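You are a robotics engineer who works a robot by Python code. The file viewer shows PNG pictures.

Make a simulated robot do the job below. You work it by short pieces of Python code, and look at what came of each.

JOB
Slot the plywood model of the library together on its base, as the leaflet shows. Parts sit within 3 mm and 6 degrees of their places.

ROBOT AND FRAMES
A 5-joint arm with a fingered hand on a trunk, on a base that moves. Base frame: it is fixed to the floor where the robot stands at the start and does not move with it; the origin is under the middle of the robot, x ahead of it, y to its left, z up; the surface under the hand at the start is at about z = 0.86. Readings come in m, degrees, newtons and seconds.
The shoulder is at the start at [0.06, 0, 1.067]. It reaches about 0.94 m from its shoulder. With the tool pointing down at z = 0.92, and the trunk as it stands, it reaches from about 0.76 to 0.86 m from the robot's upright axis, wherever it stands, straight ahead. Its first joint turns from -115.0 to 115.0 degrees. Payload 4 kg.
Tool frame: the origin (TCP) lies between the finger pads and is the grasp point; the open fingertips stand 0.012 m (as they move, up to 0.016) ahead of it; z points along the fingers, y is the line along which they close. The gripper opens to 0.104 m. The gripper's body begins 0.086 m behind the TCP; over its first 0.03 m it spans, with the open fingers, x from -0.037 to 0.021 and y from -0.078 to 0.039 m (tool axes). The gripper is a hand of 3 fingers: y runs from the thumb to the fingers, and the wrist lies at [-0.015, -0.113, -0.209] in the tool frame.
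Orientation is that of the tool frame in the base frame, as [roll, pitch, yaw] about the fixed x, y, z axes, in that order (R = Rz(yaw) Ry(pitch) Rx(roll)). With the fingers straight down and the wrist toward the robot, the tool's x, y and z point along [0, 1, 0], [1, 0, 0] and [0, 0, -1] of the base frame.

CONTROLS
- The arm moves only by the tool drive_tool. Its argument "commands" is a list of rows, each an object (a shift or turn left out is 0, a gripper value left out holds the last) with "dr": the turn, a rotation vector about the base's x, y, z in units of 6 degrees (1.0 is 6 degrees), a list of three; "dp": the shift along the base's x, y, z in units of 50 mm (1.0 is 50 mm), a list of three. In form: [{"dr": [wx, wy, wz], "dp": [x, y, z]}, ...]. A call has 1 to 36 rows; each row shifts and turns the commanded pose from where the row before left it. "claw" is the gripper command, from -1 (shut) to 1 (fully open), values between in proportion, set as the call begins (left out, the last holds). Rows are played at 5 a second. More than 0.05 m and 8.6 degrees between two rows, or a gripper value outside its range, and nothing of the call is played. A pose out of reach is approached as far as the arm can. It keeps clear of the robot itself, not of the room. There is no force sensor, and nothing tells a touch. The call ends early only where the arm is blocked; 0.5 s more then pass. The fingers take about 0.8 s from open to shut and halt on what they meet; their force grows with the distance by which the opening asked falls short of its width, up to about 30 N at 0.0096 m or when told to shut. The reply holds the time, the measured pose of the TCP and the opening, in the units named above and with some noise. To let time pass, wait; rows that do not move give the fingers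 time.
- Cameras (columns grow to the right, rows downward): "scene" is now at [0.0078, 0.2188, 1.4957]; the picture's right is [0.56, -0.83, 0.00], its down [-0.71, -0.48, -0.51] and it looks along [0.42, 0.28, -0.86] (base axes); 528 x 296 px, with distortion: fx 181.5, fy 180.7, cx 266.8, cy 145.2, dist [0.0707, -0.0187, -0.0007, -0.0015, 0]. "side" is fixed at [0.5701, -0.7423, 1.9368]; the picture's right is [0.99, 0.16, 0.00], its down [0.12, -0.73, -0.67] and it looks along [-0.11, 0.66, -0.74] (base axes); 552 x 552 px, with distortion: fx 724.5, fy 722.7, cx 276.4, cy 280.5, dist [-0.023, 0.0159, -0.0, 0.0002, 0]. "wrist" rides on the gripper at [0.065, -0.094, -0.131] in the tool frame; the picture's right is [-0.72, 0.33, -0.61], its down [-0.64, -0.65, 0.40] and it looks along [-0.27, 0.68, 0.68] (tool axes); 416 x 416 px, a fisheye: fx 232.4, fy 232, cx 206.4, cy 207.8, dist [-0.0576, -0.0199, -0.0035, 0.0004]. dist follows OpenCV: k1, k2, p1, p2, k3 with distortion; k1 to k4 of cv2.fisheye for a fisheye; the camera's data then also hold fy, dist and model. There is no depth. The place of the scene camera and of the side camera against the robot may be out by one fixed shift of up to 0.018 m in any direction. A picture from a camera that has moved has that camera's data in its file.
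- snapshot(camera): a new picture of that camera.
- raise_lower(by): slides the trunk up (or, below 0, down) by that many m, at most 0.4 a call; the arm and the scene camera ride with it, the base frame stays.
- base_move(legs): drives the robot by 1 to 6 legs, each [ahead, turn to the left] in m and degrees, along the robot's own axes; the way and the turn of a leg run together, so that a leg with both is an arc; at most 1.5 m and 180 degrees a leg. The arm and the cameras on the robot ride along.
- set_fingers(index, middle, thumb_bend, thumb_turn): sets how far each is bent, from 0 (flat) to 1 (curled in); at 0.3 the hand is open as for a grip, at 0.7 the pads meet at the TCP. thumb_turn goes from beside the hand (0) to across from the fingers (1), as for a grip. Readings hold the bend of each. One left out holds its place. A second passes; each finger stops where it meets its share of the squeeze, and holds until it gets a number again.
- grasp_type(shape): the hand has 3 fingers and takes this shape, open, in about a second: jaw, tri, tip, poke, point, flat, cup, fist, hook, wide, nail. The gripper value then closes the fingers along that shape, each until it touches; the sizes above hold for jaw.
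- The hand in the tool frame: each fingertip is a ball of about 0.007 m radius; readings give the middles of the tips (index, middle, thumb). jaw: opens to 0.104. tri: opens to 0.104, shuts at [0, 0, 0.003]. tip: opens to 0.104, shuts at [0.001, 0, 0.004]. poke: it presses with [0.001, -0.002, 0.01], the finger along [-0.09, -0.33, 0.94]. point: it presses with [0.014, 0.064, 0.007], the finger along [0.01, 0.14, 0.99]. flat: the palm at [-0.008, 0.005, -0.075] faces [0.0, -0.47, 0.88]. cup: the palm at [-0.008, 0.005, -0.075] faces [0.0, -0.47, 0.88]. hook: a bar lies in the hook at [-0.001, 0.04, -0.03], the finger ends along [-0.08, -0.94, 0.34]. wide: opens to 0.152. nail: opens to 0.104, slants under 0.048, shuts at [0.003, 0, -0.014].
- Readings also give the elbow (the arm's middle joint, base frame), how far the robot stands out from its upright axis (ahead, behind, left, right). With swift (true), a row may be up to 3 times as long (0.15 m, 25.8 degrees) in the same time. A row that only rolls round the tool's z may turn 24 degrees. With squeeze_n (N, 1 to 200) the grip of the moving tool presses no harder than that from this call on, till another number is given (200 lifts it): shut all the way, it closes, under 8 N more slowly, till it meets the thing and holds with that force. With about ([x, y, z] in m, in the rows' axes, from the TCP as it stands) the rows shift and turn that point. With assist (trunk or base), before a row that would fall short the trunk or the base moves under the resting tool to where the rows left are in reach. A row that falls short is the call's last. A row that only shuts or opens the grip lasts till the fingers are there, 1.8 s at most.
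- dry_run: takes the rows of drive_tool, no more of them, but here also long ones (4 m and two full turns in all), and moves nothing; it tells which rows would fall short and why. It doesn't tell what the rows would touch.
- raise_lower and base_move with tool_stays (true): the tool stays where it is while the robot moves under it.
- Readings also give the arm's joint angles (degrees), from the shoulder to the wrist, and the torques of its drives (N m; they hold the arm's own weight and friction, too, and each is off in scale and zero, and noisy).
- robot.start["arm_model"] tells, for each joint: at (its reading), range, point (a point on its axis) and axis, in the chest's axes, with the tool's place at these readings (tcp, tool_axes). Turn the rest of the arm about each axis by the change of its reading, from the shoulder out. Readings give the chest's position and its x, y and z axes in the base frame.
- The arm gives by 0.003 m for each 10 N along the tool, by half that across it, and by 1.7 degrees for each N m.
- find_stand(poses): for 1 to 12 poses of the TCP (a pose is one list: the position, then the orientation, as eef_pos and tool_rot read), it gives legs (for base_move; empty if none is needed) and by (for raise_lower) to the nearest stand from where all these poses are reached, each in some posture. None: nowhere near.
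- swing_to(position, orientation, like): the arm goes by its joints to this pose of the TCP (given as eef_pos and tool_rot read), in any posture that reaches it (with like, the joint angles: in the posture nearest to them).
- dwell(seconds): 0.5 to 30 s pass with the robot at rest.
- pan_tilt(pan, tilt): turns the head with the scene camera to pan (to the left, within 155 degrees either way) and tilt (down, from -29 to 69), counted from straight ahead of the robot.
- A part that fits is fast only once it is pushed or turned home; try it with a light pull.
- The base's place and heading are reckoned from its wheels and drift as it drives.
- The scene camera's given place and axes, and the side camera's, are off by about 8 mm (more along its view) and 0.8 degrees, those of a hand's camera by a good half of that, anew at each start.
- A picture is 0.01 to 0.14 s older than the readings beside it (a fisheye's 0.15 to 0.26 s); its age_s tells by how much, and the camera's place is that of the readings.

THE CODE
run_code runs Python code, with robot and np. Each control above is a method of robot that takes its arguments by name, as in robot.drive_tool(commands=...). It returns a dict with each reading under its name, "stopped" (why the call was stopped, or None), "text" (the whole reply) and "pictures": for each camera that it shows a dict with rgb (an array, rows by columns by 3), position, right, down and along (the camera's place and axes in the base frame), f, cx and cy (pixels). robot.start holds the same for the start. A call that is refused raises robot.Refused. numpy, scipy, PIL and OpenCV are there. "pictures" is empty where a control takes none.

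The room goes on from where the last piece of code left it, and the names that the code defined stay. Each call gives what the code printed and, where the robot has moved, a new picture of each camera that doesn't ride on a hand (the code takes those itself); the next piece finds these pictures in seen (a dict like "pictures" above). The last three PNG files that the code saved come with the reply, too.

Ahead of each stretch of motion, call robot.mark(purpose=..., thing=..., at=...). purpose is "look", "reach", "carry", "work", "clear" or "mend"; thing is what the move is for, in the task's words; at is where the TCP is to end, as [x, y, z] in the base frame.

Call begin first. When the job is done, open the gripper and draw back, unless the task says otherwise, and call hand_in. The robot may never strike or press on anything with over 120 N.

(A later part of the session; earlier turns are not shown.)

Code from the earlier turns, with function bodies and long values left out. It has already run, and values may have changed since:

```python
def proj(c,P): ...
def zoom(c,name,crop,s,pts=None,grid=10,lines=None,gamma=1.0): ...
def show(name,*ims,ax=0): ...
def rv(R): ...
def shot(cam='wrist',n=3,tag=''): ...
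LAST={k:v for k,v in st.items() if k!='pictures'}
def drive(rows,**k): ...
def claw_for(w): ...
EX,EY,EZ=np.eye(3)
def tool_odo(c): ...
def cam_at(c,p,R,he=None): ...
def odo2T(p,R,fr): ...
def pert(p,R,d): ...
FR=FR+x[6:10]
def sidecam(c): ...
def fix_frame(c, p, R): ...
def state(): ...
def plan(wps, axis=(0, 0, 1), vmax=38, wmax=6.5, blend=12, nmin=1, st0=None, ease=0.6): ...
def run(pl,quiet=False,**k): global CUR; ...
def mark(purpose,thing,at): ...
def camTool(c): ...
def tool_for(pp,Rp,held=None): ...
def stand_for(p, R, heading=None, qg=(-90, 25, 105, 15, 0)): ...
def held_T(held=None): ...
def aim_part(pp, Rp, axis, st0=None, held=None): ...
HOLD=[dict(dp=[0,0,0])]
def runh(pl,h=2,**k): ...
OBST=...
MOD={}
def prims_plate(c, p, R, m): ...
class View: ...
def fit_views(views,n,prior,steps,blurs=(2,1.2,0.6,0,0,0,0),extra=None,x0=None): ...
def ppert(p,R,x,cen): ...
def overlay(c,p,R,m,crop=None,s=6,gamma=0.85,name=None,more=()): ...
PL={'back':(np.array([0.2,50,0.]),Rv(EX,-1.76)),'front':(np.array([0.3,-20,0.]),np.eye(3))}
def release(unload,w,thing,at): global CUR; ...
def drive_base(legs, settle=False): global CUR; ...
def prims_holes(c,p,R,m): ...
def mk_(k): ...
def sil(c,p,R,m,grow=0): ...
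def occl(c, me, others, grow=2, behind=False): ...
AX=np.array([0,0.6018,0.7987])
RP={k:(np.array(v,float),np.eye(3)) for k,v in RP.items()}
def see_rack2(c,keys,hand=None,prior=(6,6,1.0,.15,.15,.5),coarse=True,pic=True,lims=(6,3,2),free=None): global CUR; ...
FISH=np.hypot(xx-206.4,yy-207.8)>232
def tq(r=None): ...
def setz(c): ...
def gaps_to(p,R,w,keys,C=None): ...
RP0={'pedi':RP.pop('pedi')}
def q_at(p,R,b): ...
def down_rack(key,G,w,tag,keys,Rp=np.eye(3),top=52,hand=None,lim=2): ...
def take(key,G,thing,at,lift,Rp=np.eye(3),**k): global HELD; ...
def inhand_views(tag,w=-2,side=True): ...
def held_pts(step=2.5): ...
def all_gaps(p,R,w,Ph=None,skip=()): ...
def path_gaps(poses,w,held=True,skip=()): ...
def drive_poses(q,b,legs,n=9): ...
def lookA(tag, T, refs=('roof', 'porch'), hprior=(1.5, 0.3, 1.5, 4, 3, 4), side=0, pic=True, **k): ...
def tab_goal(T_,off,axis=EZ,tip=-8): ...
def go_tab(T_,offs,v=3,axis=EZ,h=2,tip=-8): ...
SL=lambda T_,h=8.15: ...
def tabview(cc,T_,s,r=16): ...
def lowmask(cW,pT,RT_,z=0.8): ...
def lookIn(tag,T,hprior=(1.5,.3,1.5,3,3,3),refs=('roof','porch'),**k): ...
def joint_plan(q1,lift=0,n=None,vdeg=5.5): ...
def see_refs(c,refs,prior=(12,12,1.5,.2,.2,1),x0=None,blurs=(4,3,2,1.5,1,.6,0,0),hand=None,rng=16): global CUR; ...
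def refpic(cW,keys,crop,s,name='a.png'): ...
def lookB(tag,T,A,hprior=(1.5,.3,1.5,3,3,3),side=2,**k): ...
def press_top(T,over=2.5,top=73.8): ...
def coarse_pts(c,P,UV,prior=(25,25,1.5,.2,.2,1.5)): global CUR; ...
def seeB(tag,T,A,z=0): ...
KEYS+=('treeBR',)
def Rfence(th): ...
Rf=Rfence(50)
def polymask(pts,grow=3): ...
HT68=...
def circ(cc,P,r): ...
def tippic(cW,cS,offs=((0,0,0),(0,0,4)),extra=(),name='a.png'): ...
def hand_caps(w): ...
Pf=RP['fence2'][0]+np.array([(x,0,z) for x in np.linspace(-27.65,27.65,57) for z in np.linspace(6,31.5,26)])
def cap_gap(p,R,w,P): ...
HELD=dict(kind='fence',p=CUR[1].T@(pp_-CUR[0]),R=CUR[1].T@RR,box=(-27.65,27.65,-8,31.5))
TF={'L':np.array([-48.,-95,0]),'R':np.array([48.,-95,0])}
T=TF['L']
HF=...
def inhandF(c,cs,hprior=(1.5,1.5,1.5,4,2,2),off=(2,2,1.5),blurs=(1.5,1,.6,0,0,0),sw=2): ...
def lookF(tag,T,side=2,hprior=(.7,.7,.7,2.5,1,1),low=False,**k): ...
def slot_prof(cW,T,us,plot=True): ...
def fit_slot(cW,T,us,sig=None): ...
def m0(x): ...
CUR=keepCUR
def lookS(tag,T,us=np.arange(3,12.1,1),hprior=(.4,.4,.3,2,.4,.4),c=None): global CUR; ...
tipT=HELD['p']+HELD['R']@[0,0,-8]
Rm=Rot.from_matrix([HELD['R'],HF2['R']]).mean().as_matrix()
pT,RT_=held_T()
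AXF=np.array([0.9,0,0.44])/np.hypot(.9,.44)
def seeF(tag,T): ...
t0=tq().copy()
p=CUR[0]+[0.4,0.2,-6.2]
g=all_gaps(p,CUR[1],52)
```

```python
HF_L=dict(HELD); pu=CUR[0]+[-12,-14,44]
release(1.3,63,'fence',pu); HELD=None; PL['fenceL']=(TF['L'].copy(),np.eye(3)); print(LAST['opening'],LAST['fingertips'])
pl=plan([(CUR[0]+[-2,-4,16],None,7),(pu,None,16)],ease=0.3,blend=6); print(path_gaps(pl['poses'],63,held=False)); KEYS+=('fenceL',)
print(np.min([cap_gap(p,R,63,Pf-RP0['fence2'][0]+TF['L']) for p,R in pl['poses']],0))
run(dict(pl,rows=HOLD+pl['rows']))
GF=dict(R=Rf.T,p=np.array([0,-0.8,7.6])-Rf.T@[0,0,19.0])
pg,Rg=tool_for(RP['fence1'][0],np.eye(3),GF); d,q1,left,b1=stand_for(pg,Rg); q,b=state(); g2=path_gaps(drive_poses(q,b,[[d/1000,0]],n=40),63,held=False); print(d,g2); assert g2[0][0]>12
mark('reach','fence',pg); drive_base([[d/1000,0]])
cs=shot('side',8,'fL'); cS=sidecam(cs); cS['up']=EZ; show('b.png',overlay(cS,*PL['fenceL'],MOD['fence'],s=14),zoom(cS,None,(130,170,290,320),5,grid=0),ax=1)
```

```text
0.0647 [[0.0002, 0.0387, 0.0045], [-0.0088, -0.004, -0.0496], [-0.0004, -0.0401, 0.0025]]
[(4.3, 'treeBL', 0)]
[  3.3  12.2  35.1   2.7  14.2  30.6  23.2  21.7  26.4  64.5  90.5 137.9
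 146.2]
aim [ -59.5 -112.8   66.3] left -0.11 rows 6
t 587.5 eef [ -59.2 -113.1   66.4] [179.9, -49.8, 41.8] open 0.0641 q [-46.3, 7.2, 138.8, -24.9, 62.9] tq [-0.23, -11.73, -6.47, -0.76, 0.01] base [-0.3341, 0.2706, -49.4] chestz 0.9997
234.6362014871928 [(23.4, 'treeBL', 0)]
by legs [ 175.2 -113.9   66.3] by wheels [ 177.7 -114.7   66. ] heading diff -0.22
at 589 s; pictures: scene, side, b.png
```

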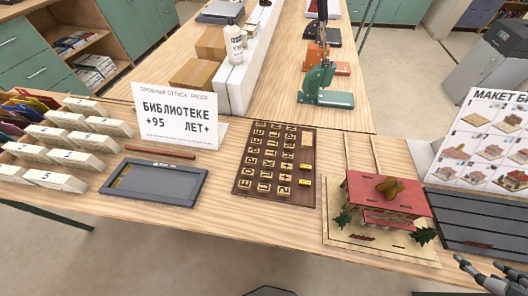

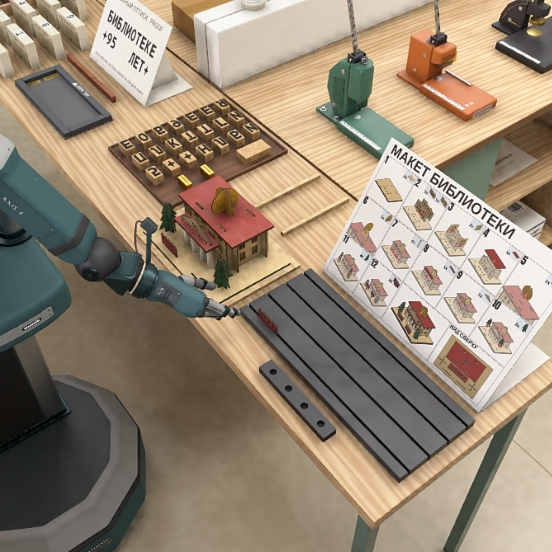

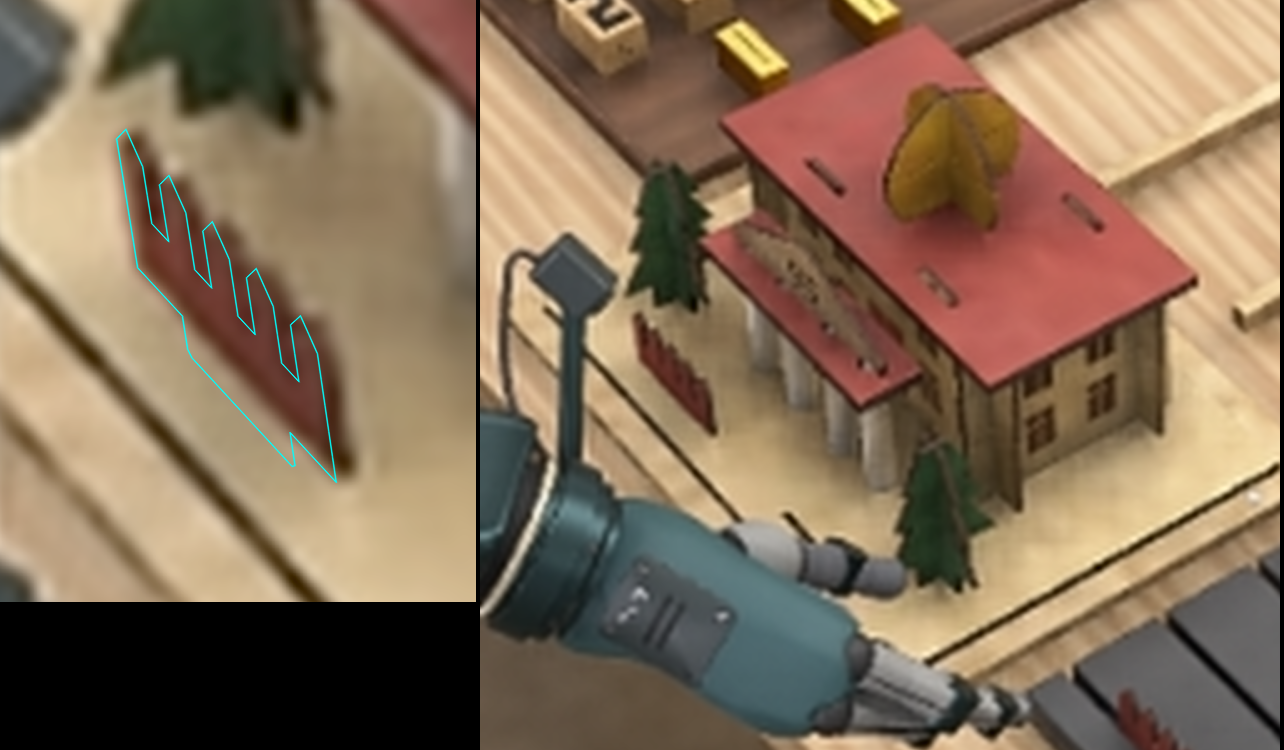

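```python
c=shot('wrist',6,'f1_0'); cW=see_rack2(c,('fence1',),hand=HT68|HF,prior=(4,4,1.5,.15,.15,.6),lims=(6,3,2))
pg,Rg,left=aim_part(RP['fence1'][0],np.eye(3),EZ,held=GF); print(pg-RP['fence1'][0],left)
pl=plan([(pg+[0,0,32],Rg,20),(pg,Rg,9)],blend=10,ease=0.3); Pf1=Pf-RP0['fence2'][0]+RP['fence1'][0]
g=np.min([cap_gap(p,R,68,Pf1) for p,R in pl['poses']],0); print(g,path_gaps(pl['poses'],68,held=False,skip=('fence1',)))
```

```text
seen [ 173.9 -114.3   66.5] turn [ 38.73  39.57 -83.11] corr [-2.47  0.79  0.46 -0.03  0.46  0.46] sd [0.5 0.4 0.7] [('g0', 43), ('g1', 57), ('g2', 57), ('g3', 50), ('F', 44), ('L0', 8), ('L1', 6), ('L2', 5)] []
tool [ 173.67 -114.52   67.51] corr [-2.7   0.53  1.43] [-0.23  0.31  0.36] sd [0.3  0.25 0.46] [0.73]
[ 0.79398491 -5.82276114 23.88518583] -0.05919243344742246
[  5.5  14.9  37.4   6.9  17.3  33.6  25.3  23.8  28.5  67.3  92.5 139.6
 148. ] [(5.6, 'rack', 0)]
at 589 s; pictures: a.png
```

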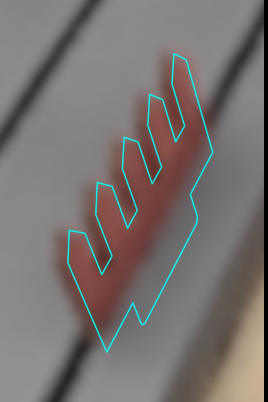

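```python
runh(pl,2,claw=claw_for(.068))
c=shot('wrist',6,'f1_1'); cW=see_rack2(c,('fence1',),hand=HT68,prior=(2,2,1.5,.15,.15,.4),coarse=True,lims=(3,2),pic=False); setz(c)
cS=sidecam(shot('side',8,'f1_1')); cS['up']=EZ; tippic(cW,cS,offs=((0,0,2.5),),extra=[RP['fence1']])
print('tool on the part',np.round(CUR[0]-RP['fence1'][0],2),np.round(rv(CUR[1]@Rf.T),2),LAST['fingertips'])
```

```text
aim [235.7 -60.6  23.3] left -0.00 rows 11
t 591.7 eef [236.4 -59.6  24.5] [179.5, -50.0, 41.2] open 0.0687 q [-45.7, 23.8, 124.3, -27.5, 63.1] tq [-0.36, -17.73, -6.81, -0.78, 0.0] base [-0.178, 0.0882, -49.4] chestz 1.0003
seen [236.4 -60.4  22.7] turn [ 38.89  39.25 -83.78] corr [ 0.   -0.69 -1.07 -0.02  0.53  0.11] sd [2.  0.4 0.6] [('g0', 24), ('g1', 76), ('g2', 74), ('g3', 71)] []
tool [237.96 -59.9   22.31] corr [ 1.6  -0.22 -1.46] [-0.06  0.24 -0.15] sd [0.22 0.17 0.31] [0.57]
tool on the part [ 3.06 -5.1  22.91] [-0.02 -0.06 -0.22] [[-0.0002, 0.0406, 0.0045], [-0.0082, -0.0045, -0.0471], [0.0, -0.0416, 0.0033]]
at 592 s; pictures: scene, side, a.png
```

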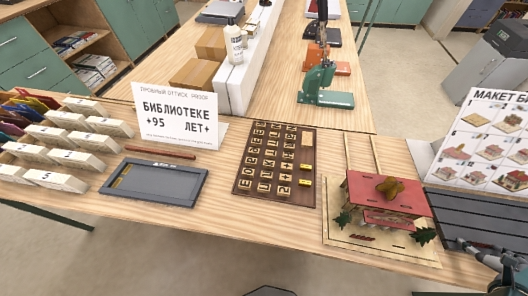

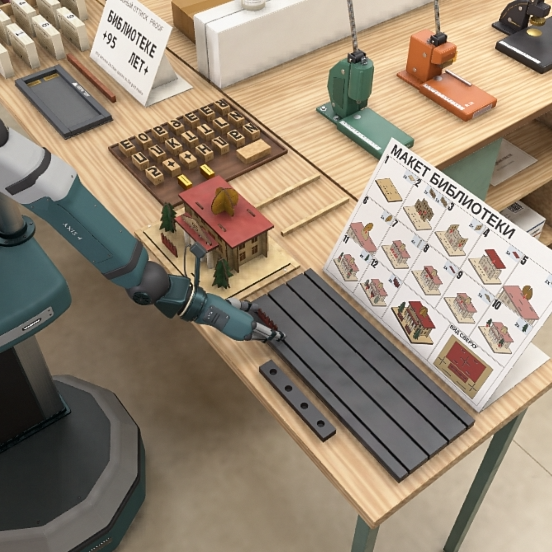

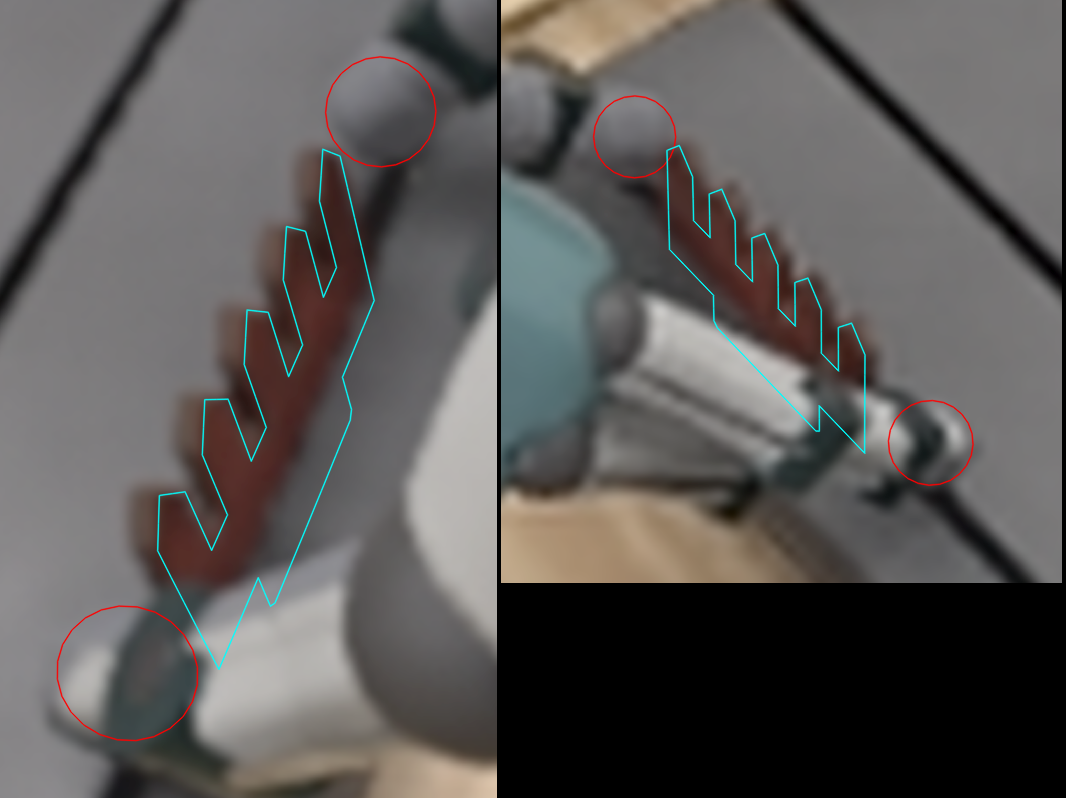

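```python
key='fence1'; run(plan([(RP[key][0]+[0.7,-5.4,24.3],CUR[1],3)],ease=0),quiet=True)
drive(HOLD*2,claw=-1,squeeze_n=10); print(LAST['opening'],LAST['fingertips']); assert LAST['opening']>0.045
pp_,RR=RP[key]; HELD=dict(kind='fence',p=CUR[1].T@(pp_-CUR[0]),R=CUR[1].T@RR,box=(-27.65,27.65,-8,31.5)); RP0[key]=RP.pop(key); OBST.pop(key)
T=TF['R']; mark('carry','fence',tool_for(T,np.eye(3))[0])
pT,RT_=held_T(); a=CUR[1]@AX; a[2]=0; a/=np.linalg.norm(a); p1=CUR[0]+a*((-110-pT[1])/a[1]); p1[2]+=40-pT[2]
pl=plan([(CUR[0]+[0,0,17],None,5),(CUR[0]+[0,0,30],None,12),(p1,CUR[1],20)],ease=0.3,blend=6); print(path_gaps(pl['poses'][5:],52)); runh(pl,1); print(LAST['opening'],LAST['fingertips'])
c=shot('wrist',6,'f1_2'); c['pose']=tuple(CUR); cs=shot('side',8,'f1_2'); inhandF(c,cs)
```

```text
0.0495 [[0.0, 0.0303, 0.0039], [-0.0089, -0.0026, -0.0544], [0.0002, -0.0358, 0.0028]]
[(32.3, 'rack', 0), (12.3, 'rack')]
aim [ 181.1 -115.4   64.3] left 0.00 rows 11
t 596.6 eef [ 180.6 -116.3   62.7] [179.9, -50.2, 40.9] open 0.0496 q [-45.8, 7.8, 138.6, -25.9, 63.2] tq [-0.64, -12.12, -6.74, -0.76, 0.05] base [-0.178, 0.0882, -49.4] chestz 1.0003
0.0496 [[0.0, 0.0303, 0.0039], [-0.0086, -0.0017, -0.0585], [0.0002, -0.0358, 0.0028]]
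moved [-1.65  0.12 -0.46  0.47 -0.05 -0.48 -2.   -1.61  0.07] sd [0.21 0.15 0.31 0.18 0.25 0.16 0.53 0.29 0.58] turn in the room [ 0.5 -0.1 -0.5] [0.8, 0.97]
at 597 s; pictures: scene, side, a.png
```

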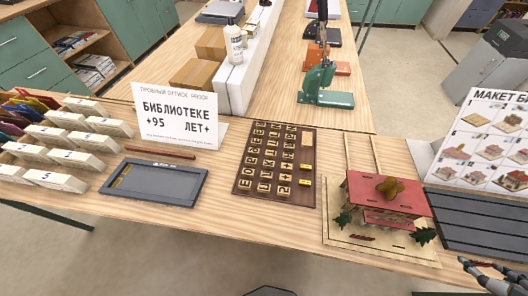

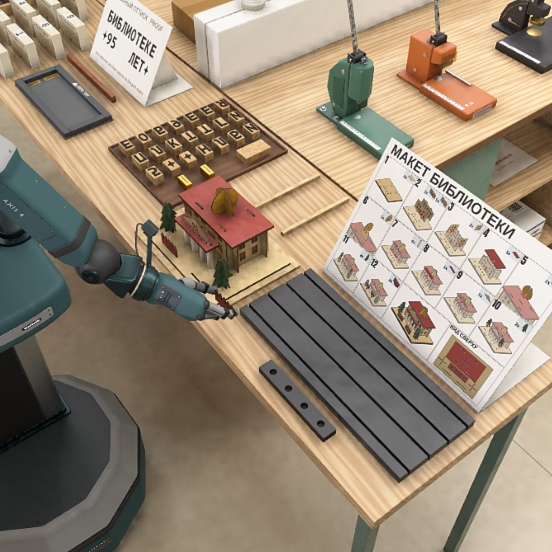

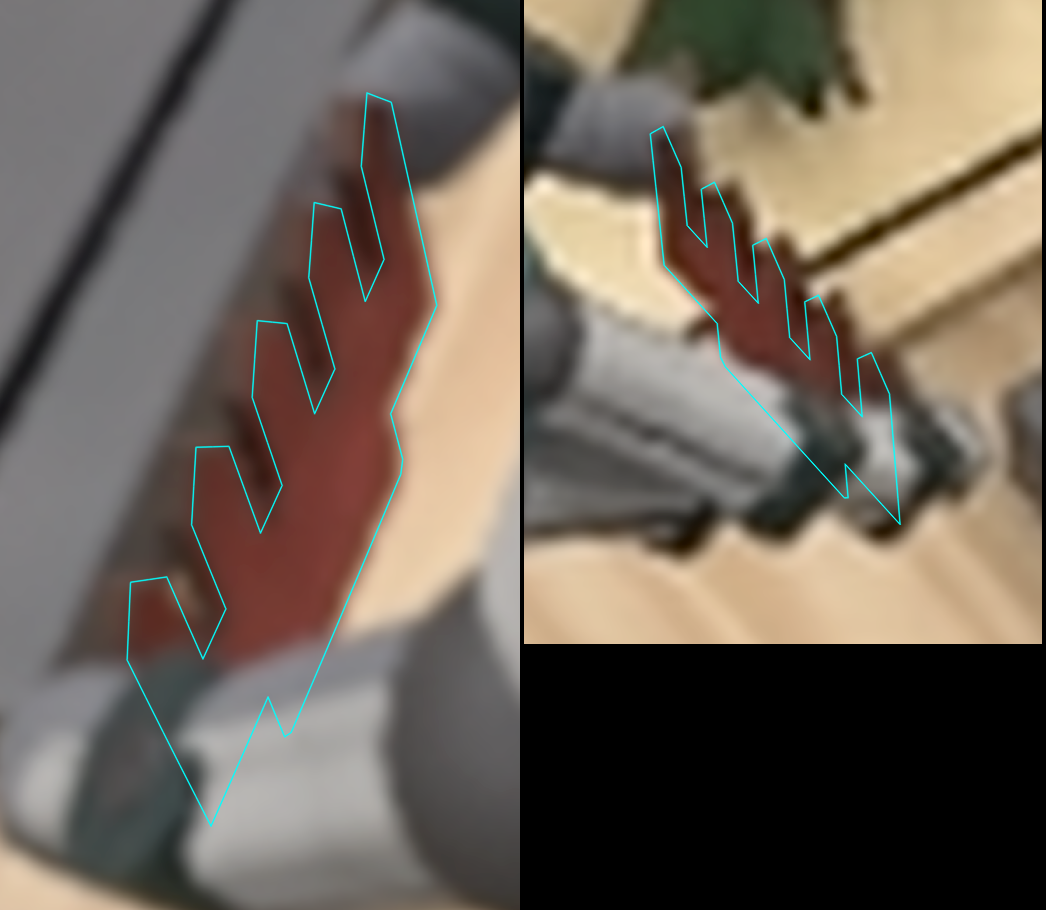

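```python
pe,Re=tool_for(T,np.eye(3))
for w_ in(52,62): print(gaps_to(pe,Re,w_,['treeAR','treeBR','porch','fenceL']))
pg,Rg=tool_for(T+[0,0,10],np.eye(3)); d,q1,left,b1=stand_for(pg,Rg); q,b=state(); g2=path_gaps(drive_poses(q,b,[[d/1000,0]],n=30),52); print(d,g2); assert min(g2[0][0],g2[1][0])>12
drive_base([[d/1000+0.003,0]])
c=shot('wrist',6,'f1_3'); cW=see_refs(c,('roof','porch'),prior=(6,6,1.5,.2,.2,.6),hand=HF,rng=8); print(held_T()[0],tab_goal(T,(0,0,7),EZ)[2])
L=[(proj(cW,SL(T,15.15)),(255,0,0))]+[(np.vstack([u,u[:1]]),(0,255,255)) for l,u in prims_plate(cW,*held_T(),MOD['fence']) if l==1]
for k in ('roof','porch','treeAR','fenceL'): L+=[(np.vstack([u,u[:1]]),(255,255,0)) for l,u in mk_(k).get('primf',prims_plate)(cW,*PL[k],mk_(k)) if l in(1,4)]
show('a.png',zoom(cW,None,(20,130,300,410),3.5,grid=0,gamma=.85,lines=L))
```

```text
{'treeAR': (23.0, 3), 'treeBR': (7.9, 3), 'porch': (40.1, 0), 'fenceL': (26.2, 1)}
{'treeAR': (23.0, 3), 'treeBR': (4.6, 3), 'porch': (40.1, 0), 'fenceL': (22.3, 1)}
-140.41322640303883 [(24.6, 'treeBR', 3), (24.9, 'treeBR')]
by legs [  43.7 -114.3   64.3] by wheels [  42.6 -115.5   64.1] heading diff -0.20
coarse (np.float64(1.1859314615932242), np.int64(0), np.int64(-6))
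tool [  45.35 -120.33   62.71] corr [ 1.61 -5.63 -1.13  0.36  0.44  0.1 ] sd [0.14 0.14 0.16 0.06 0.05 0.06] [1.21, 1.21]
[  42.87493676 -114.40787843   38.02355852] 1.241274007967272
at 598 s; pictures: scene, side, a.png
```

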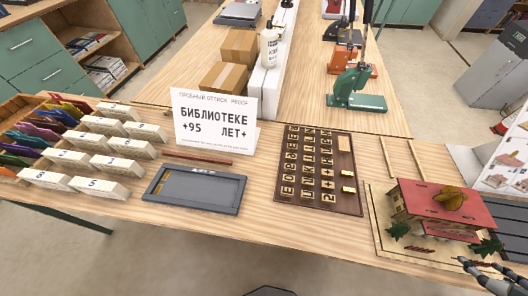

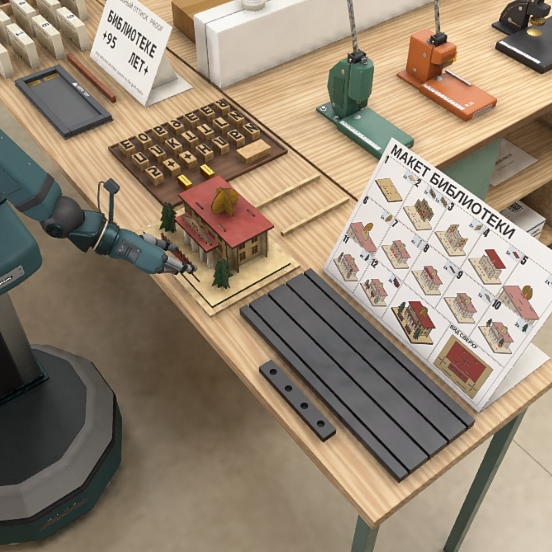

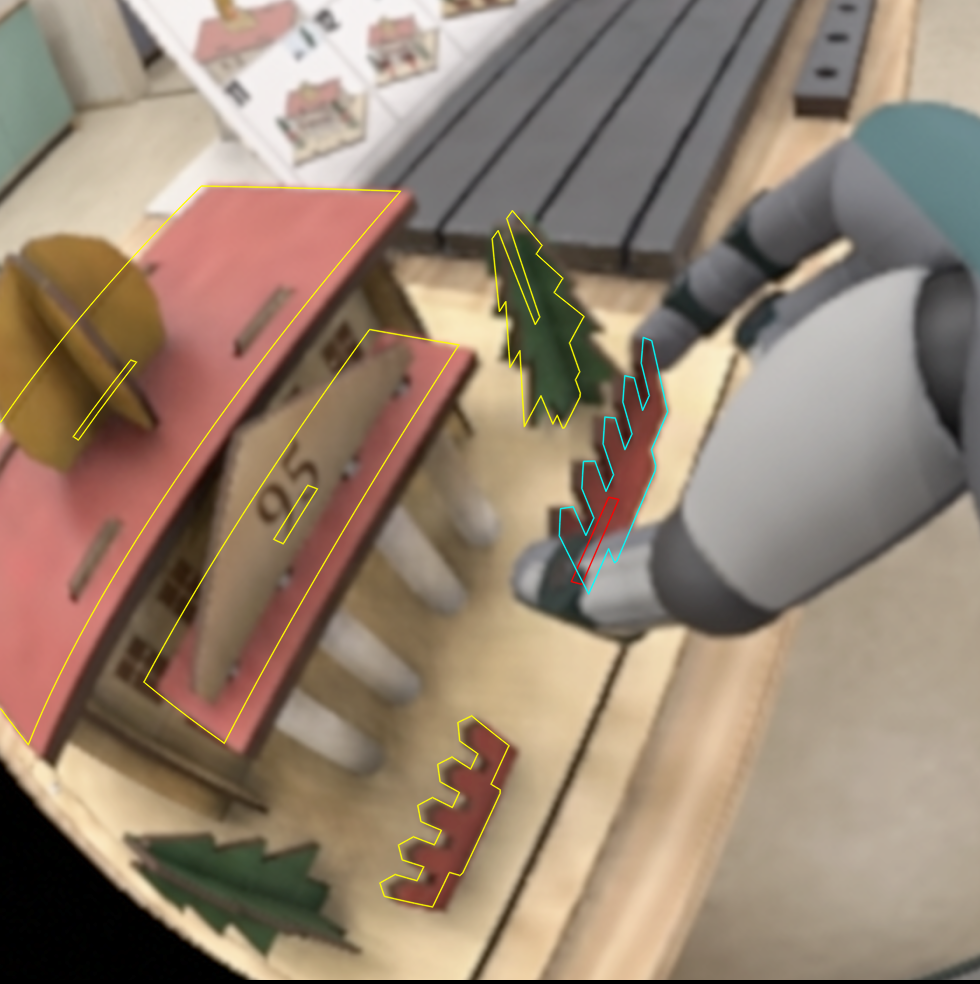

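```python
pr,Rr=PL['roof']; Qr=np.array(mk_('roof')['poly']); pq,Rq_=PL['porch']; Qp=np.array(mk_('porch')['poly'])
P=[(95.3,-34.6,86.6),(58,-70,67.5),(-58,-70,67.5),(-95.3,-34.6,86.6),(-20.35,-96.4,0),(-75.65,-96.4,0)]
UV=np.array([(414,195),(474,352),(243,752),(45,757),(519,748),(444,911)])/3.5+[20,130]-0.5
coarse_pts(c,P,UV,prior=(8,8,1.5,.3,.3,.6))
def see_refsF(c,prior=(1,1,1,.25,.25,.3),blurs=(1.5,1.2,1,.8,.6,0,0)):
    global CUR
    po,Ro=odo2T(*tool_odo(c),FR); ALL={k:(*PL[k],mk_(k)) for k in PL}
    def wc(x): d=cam_at(c,*pert(po,Ro,x[:6])); d['up']=EZ; return d
    msk=HF|FISH|(sil(camTool(c),HELD['p'],HELD['R'],MOD['fence'],3) if HELD else False); x=np.zeros(6)
    for bl in (blurs[:3],blurs[3:]):
        cW=wc(x); vs=[View(cW,lambda _,x,k=k:(prims_holes if k=='roof' else mk_(k).get('primf',prims_plate))(wc(x),*ALL[k]),msk|occl(cW,PL[k],[ALL[j] for j in PL if j!=k and j not in('front','back','sideL','sideR')],3)|(lowmask(cW,*PL[k],-0.5) if k=='fenceL' else False),w) for k,w in(('roof',.3),('porch',.3),('fenceL',1))]
        x,sd,dx=fit_views(vs,6,prior,[.2,.2,.2,.05,.05,.05],blurs=bl,x0=x)
    p,R=pert(po,Ro,x); c['pose']=(p,R); fix_frame(c,p,R); CUR=[p.copy(),R.copy()]; print('tool',np.round(p,2),'corr',np.round(x,2),[round(float(v.rms),2) for v in vs]); return wc(x)
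cW=see_refsF(c,prior=(2,2,1.5,.3,.3,.4)); print(held_T()[0],tab_goal(T,(0,0,7),EZ)[2])
def picF(cW,crop=(20,130,300,410),s=3.5):
    L=[(proj(cW,SL(T,15.15)),(255,0,0))]+([(np.vstack([u,u[:1]]),(0,255,255)) for l,u in prims_plate(cW,*held_T(),MOD['fence']) if l==1] if HELD else [])
    for k in ('roof','porch','treeAR','fenceL'): L+=[(np.vstack([u,u[:1]]),(255,255,0)) for l,u in mk_(k).get('primf',prims_plate)(cW,*PL[k],mk_(k)) if l in(1,4)]
    show('b.png',zoom(cW,None,crop,s,grid=0,gamma=.85,lines=L))
picF(cW)
```

```text
coarse [-0.93  2.8   2.03 -0.06  0.21 -0.12] [-0.3  0.2  0.   0.1 -0.2 -0.2 -1.3 -0.7  0.8  0.6  0.7  0. ]
tool [  45.64 -116.61   64.87] corr [ 1.22  0.92  0.76 -0.2   0.51  0.04] [1.14, 1.15, 0.67]
[  43.14401882 -110.92358904   40.13388483] 0.7272754768618691
at 598 s; pictures: b.png
```

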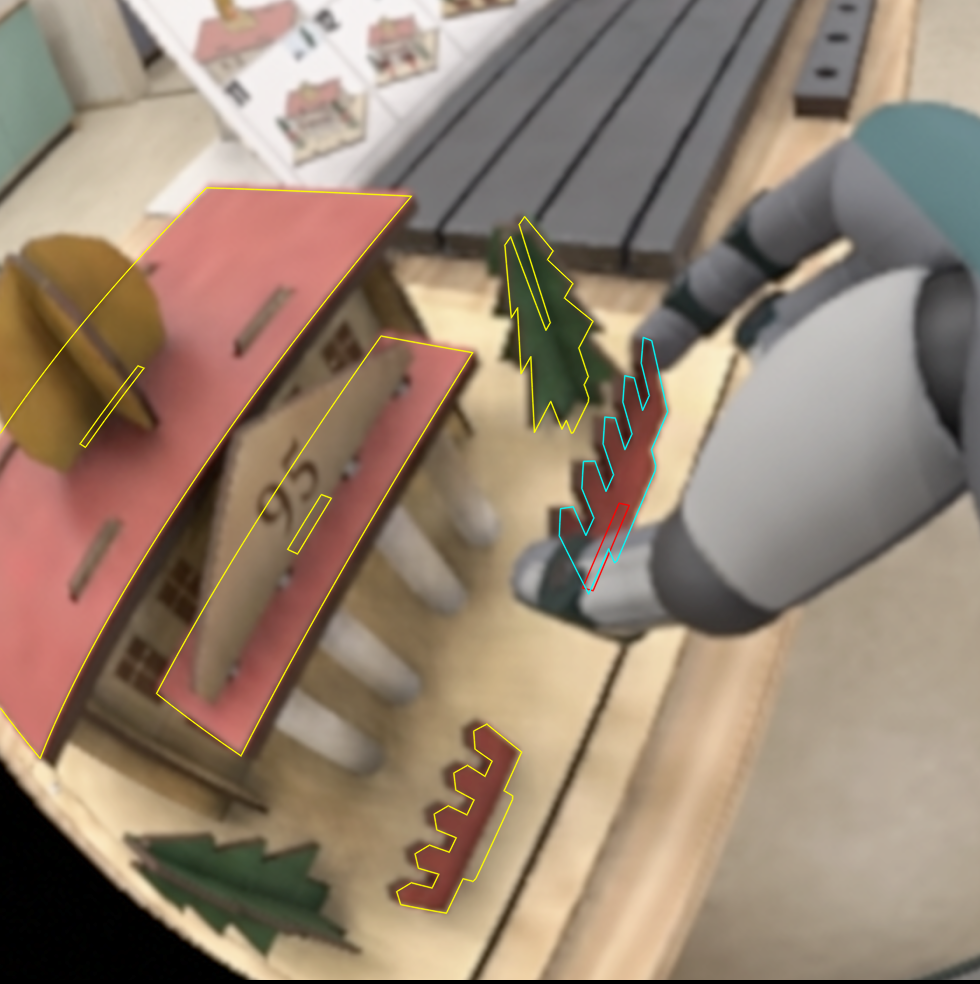

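```python
p,R,left=tab_goal(T,(0,0,6),AXF); print(left,np.round(rv(R@HELD['R']),2))
pl=plan([(p+[-2,-3,10],R,12),(p,R,7)],axis=AXF,ease=0.4,blend=5); g=path_gaps(pl['poses'],52); print(g); assert g[0][0]>5; runh(pl,2)
def lookS(tag,T,us=np.arange(2,11.1,1),fit=True,hprior=(.4,.4,.3,2,.3,.3)):
    c=shot('wrist',8,tag); cW=see_refsF(c); cW['up']=EZ
    x,rms,vv,Y,M=fit_slot(cW,T,us); pp,RR=held_T()
    if fit:
        cen=np.array([0,0,19.5]); sm=polymask(proj(cW,SL(T,16)),2)
        vs=[View(cW,lambda cc,x:prims_plate(cc,*ppert(pp,RR,x,cen),MOD['fence']),HF|FISH|sm,1)]
        y,sd,dx=fit_views(vs,6,hprior,[.2,.2,.3,.4,.4,.4],blurs=(1,.6,0,0,0)); pp,RR=ppert(pp,RR,y,cen); HELD.update(p=CUR[1].T@(pp-CUR[0]),R=CUR[1].T@RR); print('in hand',np.round(y,2))
    e=pp+RR@[6,-1.4,-8]; C=cW['position']; ep=(C+(e-C)*(C[2]/(C[2]-e[2]))-T)[1]; tip=pp+RR@[0,0,-8]-T
    print('slot edge %.2f (nominal -1.5); strip seen %.2f, by the fit %.2f -> v off by the strip %.2f'%(x[0],x[1]-x[0],ep+1.65,tip[1]+(x[1]-x[0])-(ep+1.65)),'\ntab tip off',np.round(tip,2),np.round(rv(RR),2))
    L=[(np.vstack([u,u[:1]]),(0,255,255)) for l,u in prims_plate(cW,pp,RR,MOD['fence']) if l==1]+[(proj(cW,SL(T,15.15)),(255,255,0))]
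    uv=np.vstack([u for u,_ in L]); crop=tuple(np.r_[np.floor(uv.min(0))-8,np.ceil(uv.max(0))+8].astype(int)); show('a.png',*[zoom(cW,None,crop,11,grid=0,gamma=.8,lines=l_) for l_ in(None,L)],ax=1); return c,cW
c,cW=lookS('f1_4',T)
```

```text
0.8518352385468849 [ 0.77 -0.    0.37]
[(9.7, 'treeBR', 3), (6.0, 'base')]
aim [  50.4 -100.9   38.7] left -0.00 rows 6
t 599.3 eef [  50.  -100.3   37.5] [179.0, -50.4, 42.7] open 0.0496 q [-46.6, 14.2, 136.6, -30.6, 63.0] tq [0.38, -13.88, -6.03, -0.91, 0.06] base [-0.2669, 0.1911, -49.6] chestz 1.0
tool [  49.15 -102.29   35.75] corr [-1.54 -0.59 -1.4   0.74  0.07 -0.41] [1.49, 1.69, 0.86]
in hand [-0.29 -0.28 -0.26  1.03 -0.03 -0.1 ]
slot edge -4.43 (nominal -1.5); strip seen 3.45, by the fit 0.73 -> v off by the strip 2.01 
tab tip off [-1.25 -0.71  2.85] [ 2.62 -0.51 -0.  ]
at 599 s; pictures: scene, side, a.png
```

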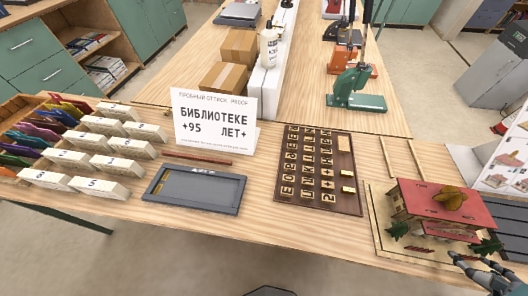

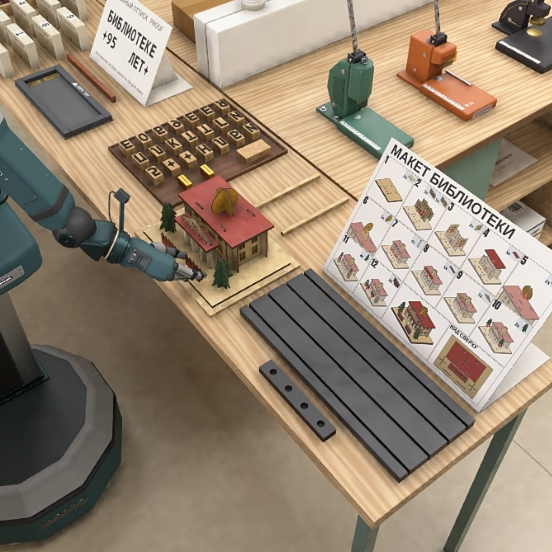

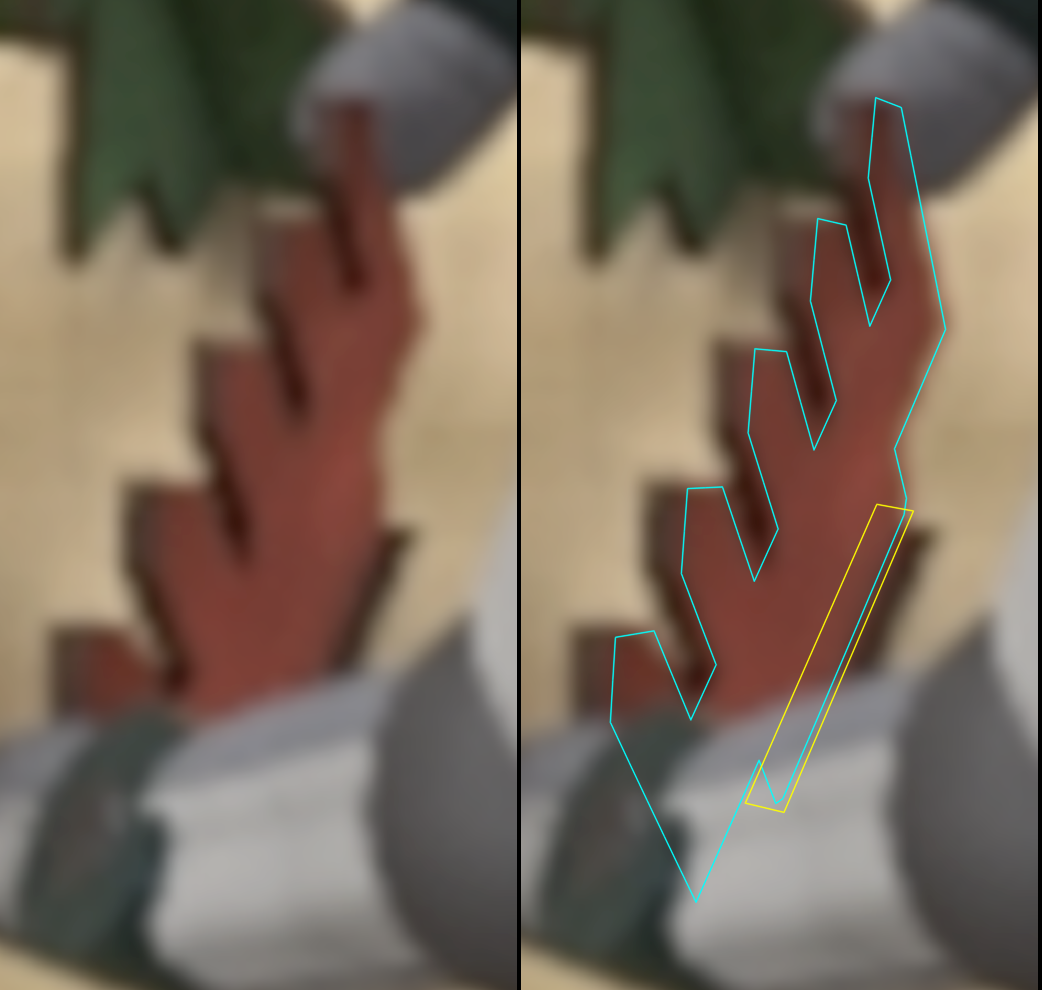

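```python
picF(cW,crop=(0,120,290,416),s=3.5)
```

```text
at 599 s; pictures: b.png
```

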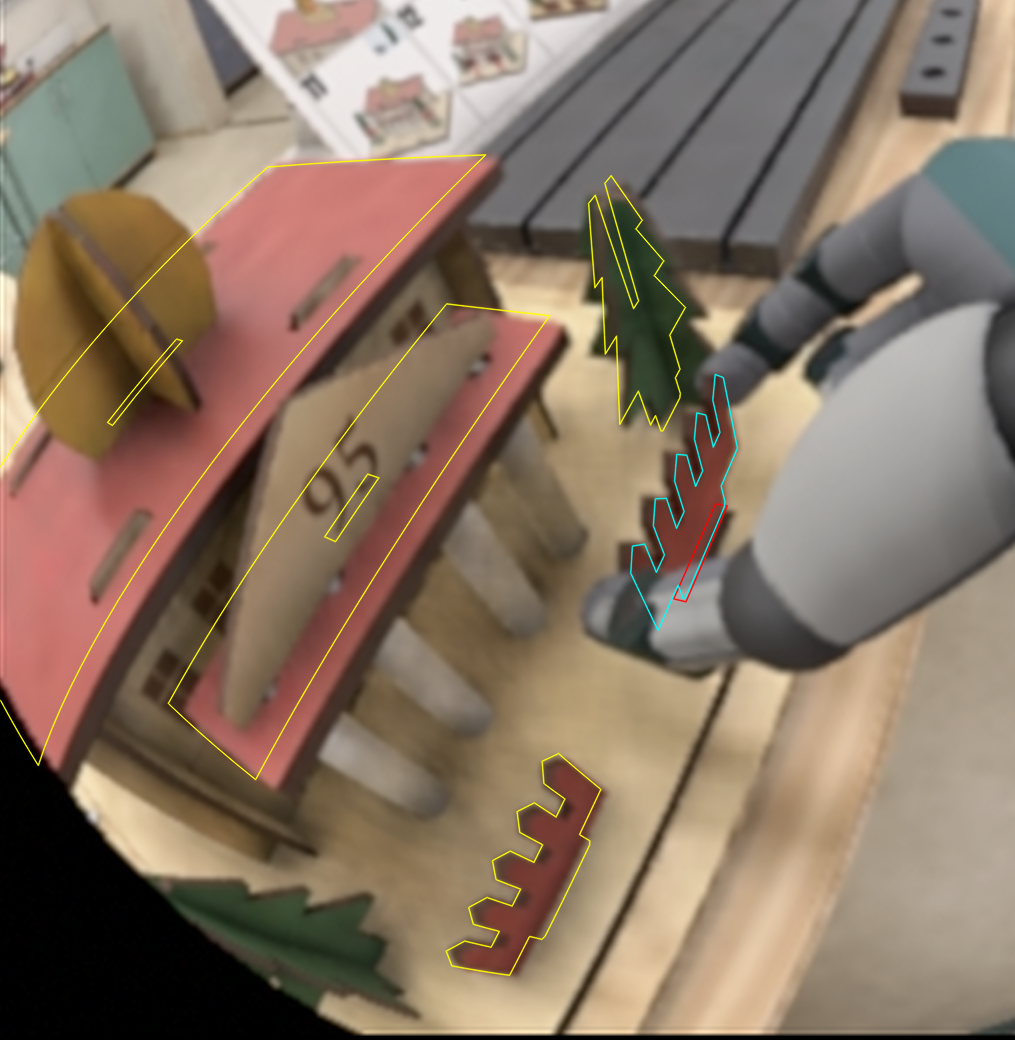

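```python
P=[(95.3,-34.6,86.6),(58,-70,67.5),(-58,-70,67.5),(-95.3,-34.6,86.6),(-20.35,-96.4,0),(-75.65,-96.4,0),(63.15,-96.65,0)]
UV=np.array([(499,160),(563,323),(276,789),(54,776),(606,793),(517,976),(733,512)])/3.5+[0,120]-0.5
coarse_pts(c,P,UV,prior=(4,4,3,.3,.3,.4)); print(CUR[0])
cW=see_refsF(c,prior=(1,1,1,.25,.25,.3),blurs=(.8,.6,.6,0,0,0)); picF(cW,crop=(0,120,290,416),s=3.5); cW['up']=EZ
x,rms,vv,Y,M=fit_slot(cW,T,np.arange(2,11.1,1)); pp,RR=held_T(); e=pp+RR@[6,-1.4,-8]; C=cW['position']; ep=(C+(e-C)*(C[2]/(C[2]-e[2]))-T)[1]; tip=pp+RR@[0,0,-8]-T
print(np.round(x[:3],2),'strip by fit',ep+1.65,'tip',np.round(tip,2),np.round(rv(RR),2))
L=[(np.vstack([u,u[:1]]),(0,255,255)) for l,u in prims_plate(cW,pp,RR,MOD['fence']) if l==1]+[(proj(cW,SL(T,15.15)),(255,255,0))]
uv=np.vstack([u for u,_ in L]); crop=tuple(np.r_[np.floor(uv.min(0))-8,np.ceil(uv.max(0))+8].astype(int)); show('a.png',*[zoom(cW,None,crop,11,grid=0,gamma=.8,lines=l_) for l_ in(None,L)],ax=1)
```

```text
coarse [-0.76  1.1   2.62 -0.11  0.09  0.1 ] [-0.7 -0.  -0.   0.9 -0.4 -0.3 -0.8 -0.2  1.  -0.2  0.7 -0.1  0.2  0.2]
[  48.39051342 -101.19250208   39.34753664]
tool [  49.2  -100.35   39.37] corr [ 0.81  0.84  1.86 -0.37  0.27  0.21] [1.58, 1.15, 0.78]
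[-2.1   1.28  1.2 ] strip by fit 3.388927136969181 tip [-1.35  0.57  6.35] [ 1.52 -0.31  0.3 ]
at 599 s; pictures: b.png, a.png
```

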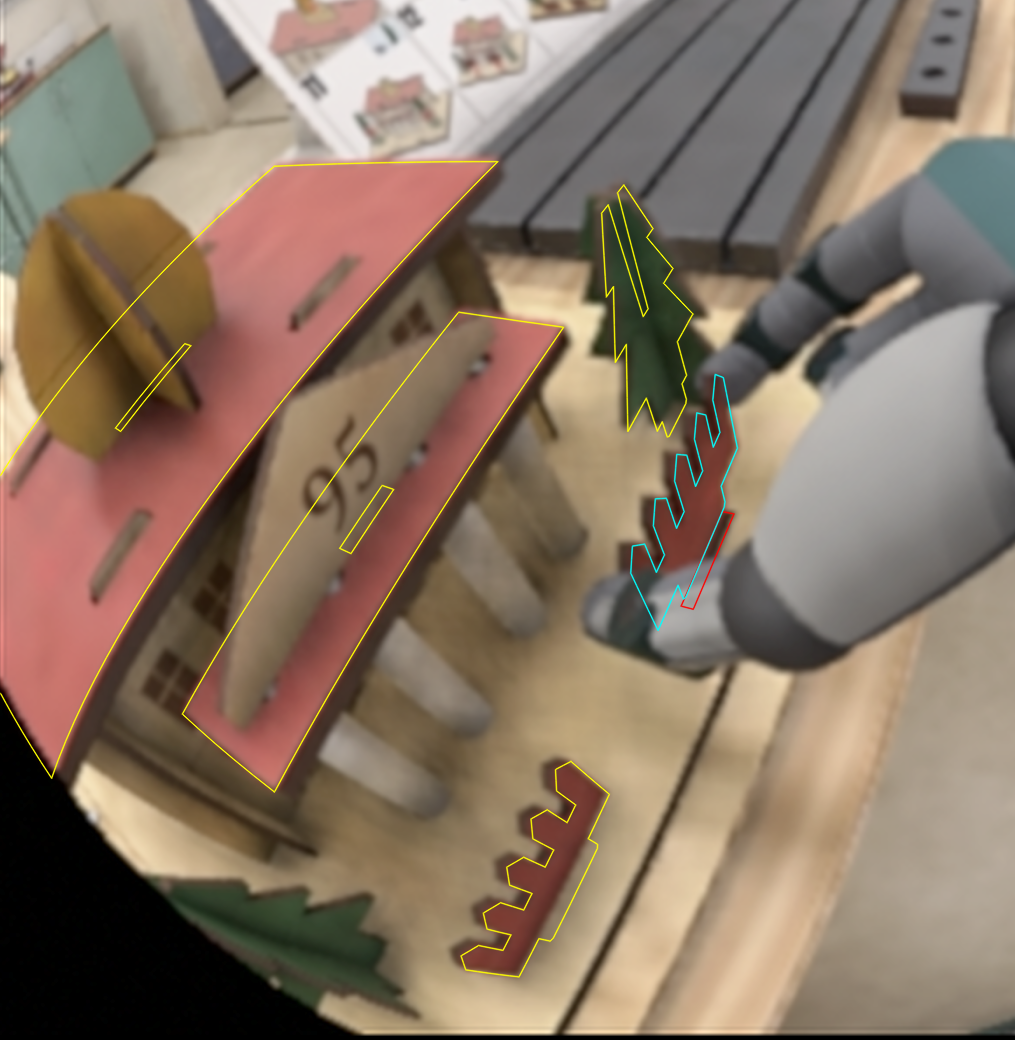

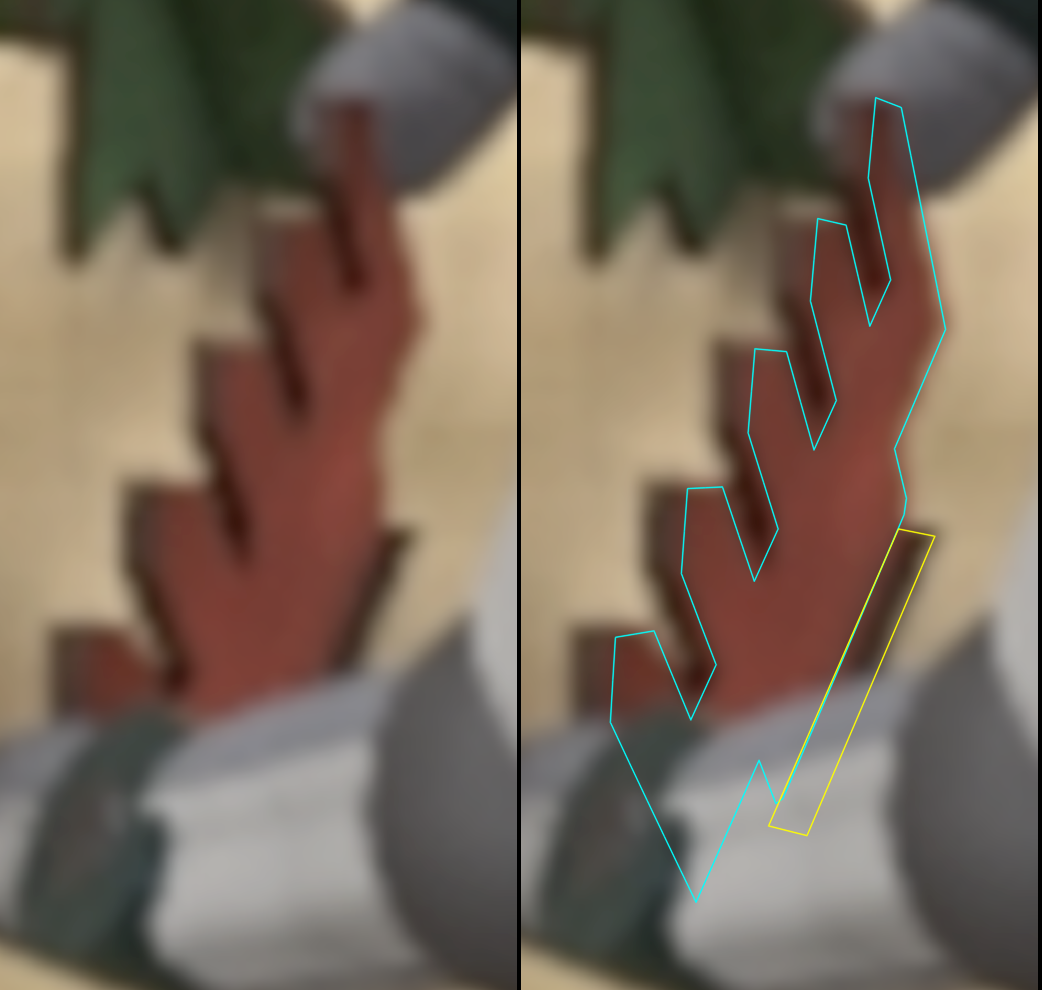

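```python
print(tab_goal(T,(0.2,0,2.5),AXF)[2]); go_tab(T,[(0.2,0,2.6)],axis=AXF)
def lookS2(tag,T):
    c=shot('wrist',8,tag); aim=CUR[0].copy(); fix_frame(c,*CUR); cW=see_refsF(c,prior=(.7,.7,.7,.2,.2,.2),blurs=(.8,.6,.6,0,0,0)); cW['up']=EZ
    x,rms,vv,Y,M=fit_slot(cW,T,np.arange(1,10.1,1)); pp,RR=held_T(); e=pp+RR@[5,-1.4,-8]; C=cW['position']; ep=(C+(e-C)*(C[2]/(C[2]-e[2]))-T)[1]; tip=pp+RR@[0,0,-8]-T
    print('edges',np.round(x[:3],2),'strip seen %.2f by fit %.2f'%(x[1]-x[0],ep+1.65),'tip',np.round(tip,2),np.round(rv(RR),2))
    L=[(np.vstack([u,u[:1]]),(0,255,255)) for l,u in prims_plate(cW,pp,RR,MOD['fence']) if l==1]+[(proj(cW,SL(T,15.15)),(255,255,0))]
    uv=np.vstack([u for u,_ in L]); crop=tuple(np.r_[np.floor(uv.min(0))-8,np.ceil(uv.max(0))+8].astype(int)); show('a.png',*[zoom(cW,None,crop,11,grid=0,gamma=.8,lines=l_) for l_ in(None,L)],ax=1); return c,cW
c,cW=lookS2('f1_5',T); print(tq())
```

```text
0.8116597822651451
aim [  50.9 -100.5   35.7] left -0.00 rows 4
t 600.2 eef [ 50.8 -99.2  37.2] [179.7, -49.8, 41.9] open 0.0494 q [-46.6, 14.6, 136.1, -29.7, 62.9] tq [-0.09, -14.92, -5.92, -0.83, 0.03] base [-0.2669, 0.1911, -49.6] chestz 1.0
tool [  50.79 -100.32   35.79] corr [-0.14  0.15  0.08 -0.17  0.49 -0.06] [1.31, 1.08, 0.75]
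edges [-2.25 -0.6   1.26] strip seen 1.65 by fit 1.69 tip [-0.08  0.37  2.75] [1.11 0.25 0.29]
[ -0.09 -14.92  -5.92  -0.83   0.03]
at 600 s; pictures: scene, side, a.png
```

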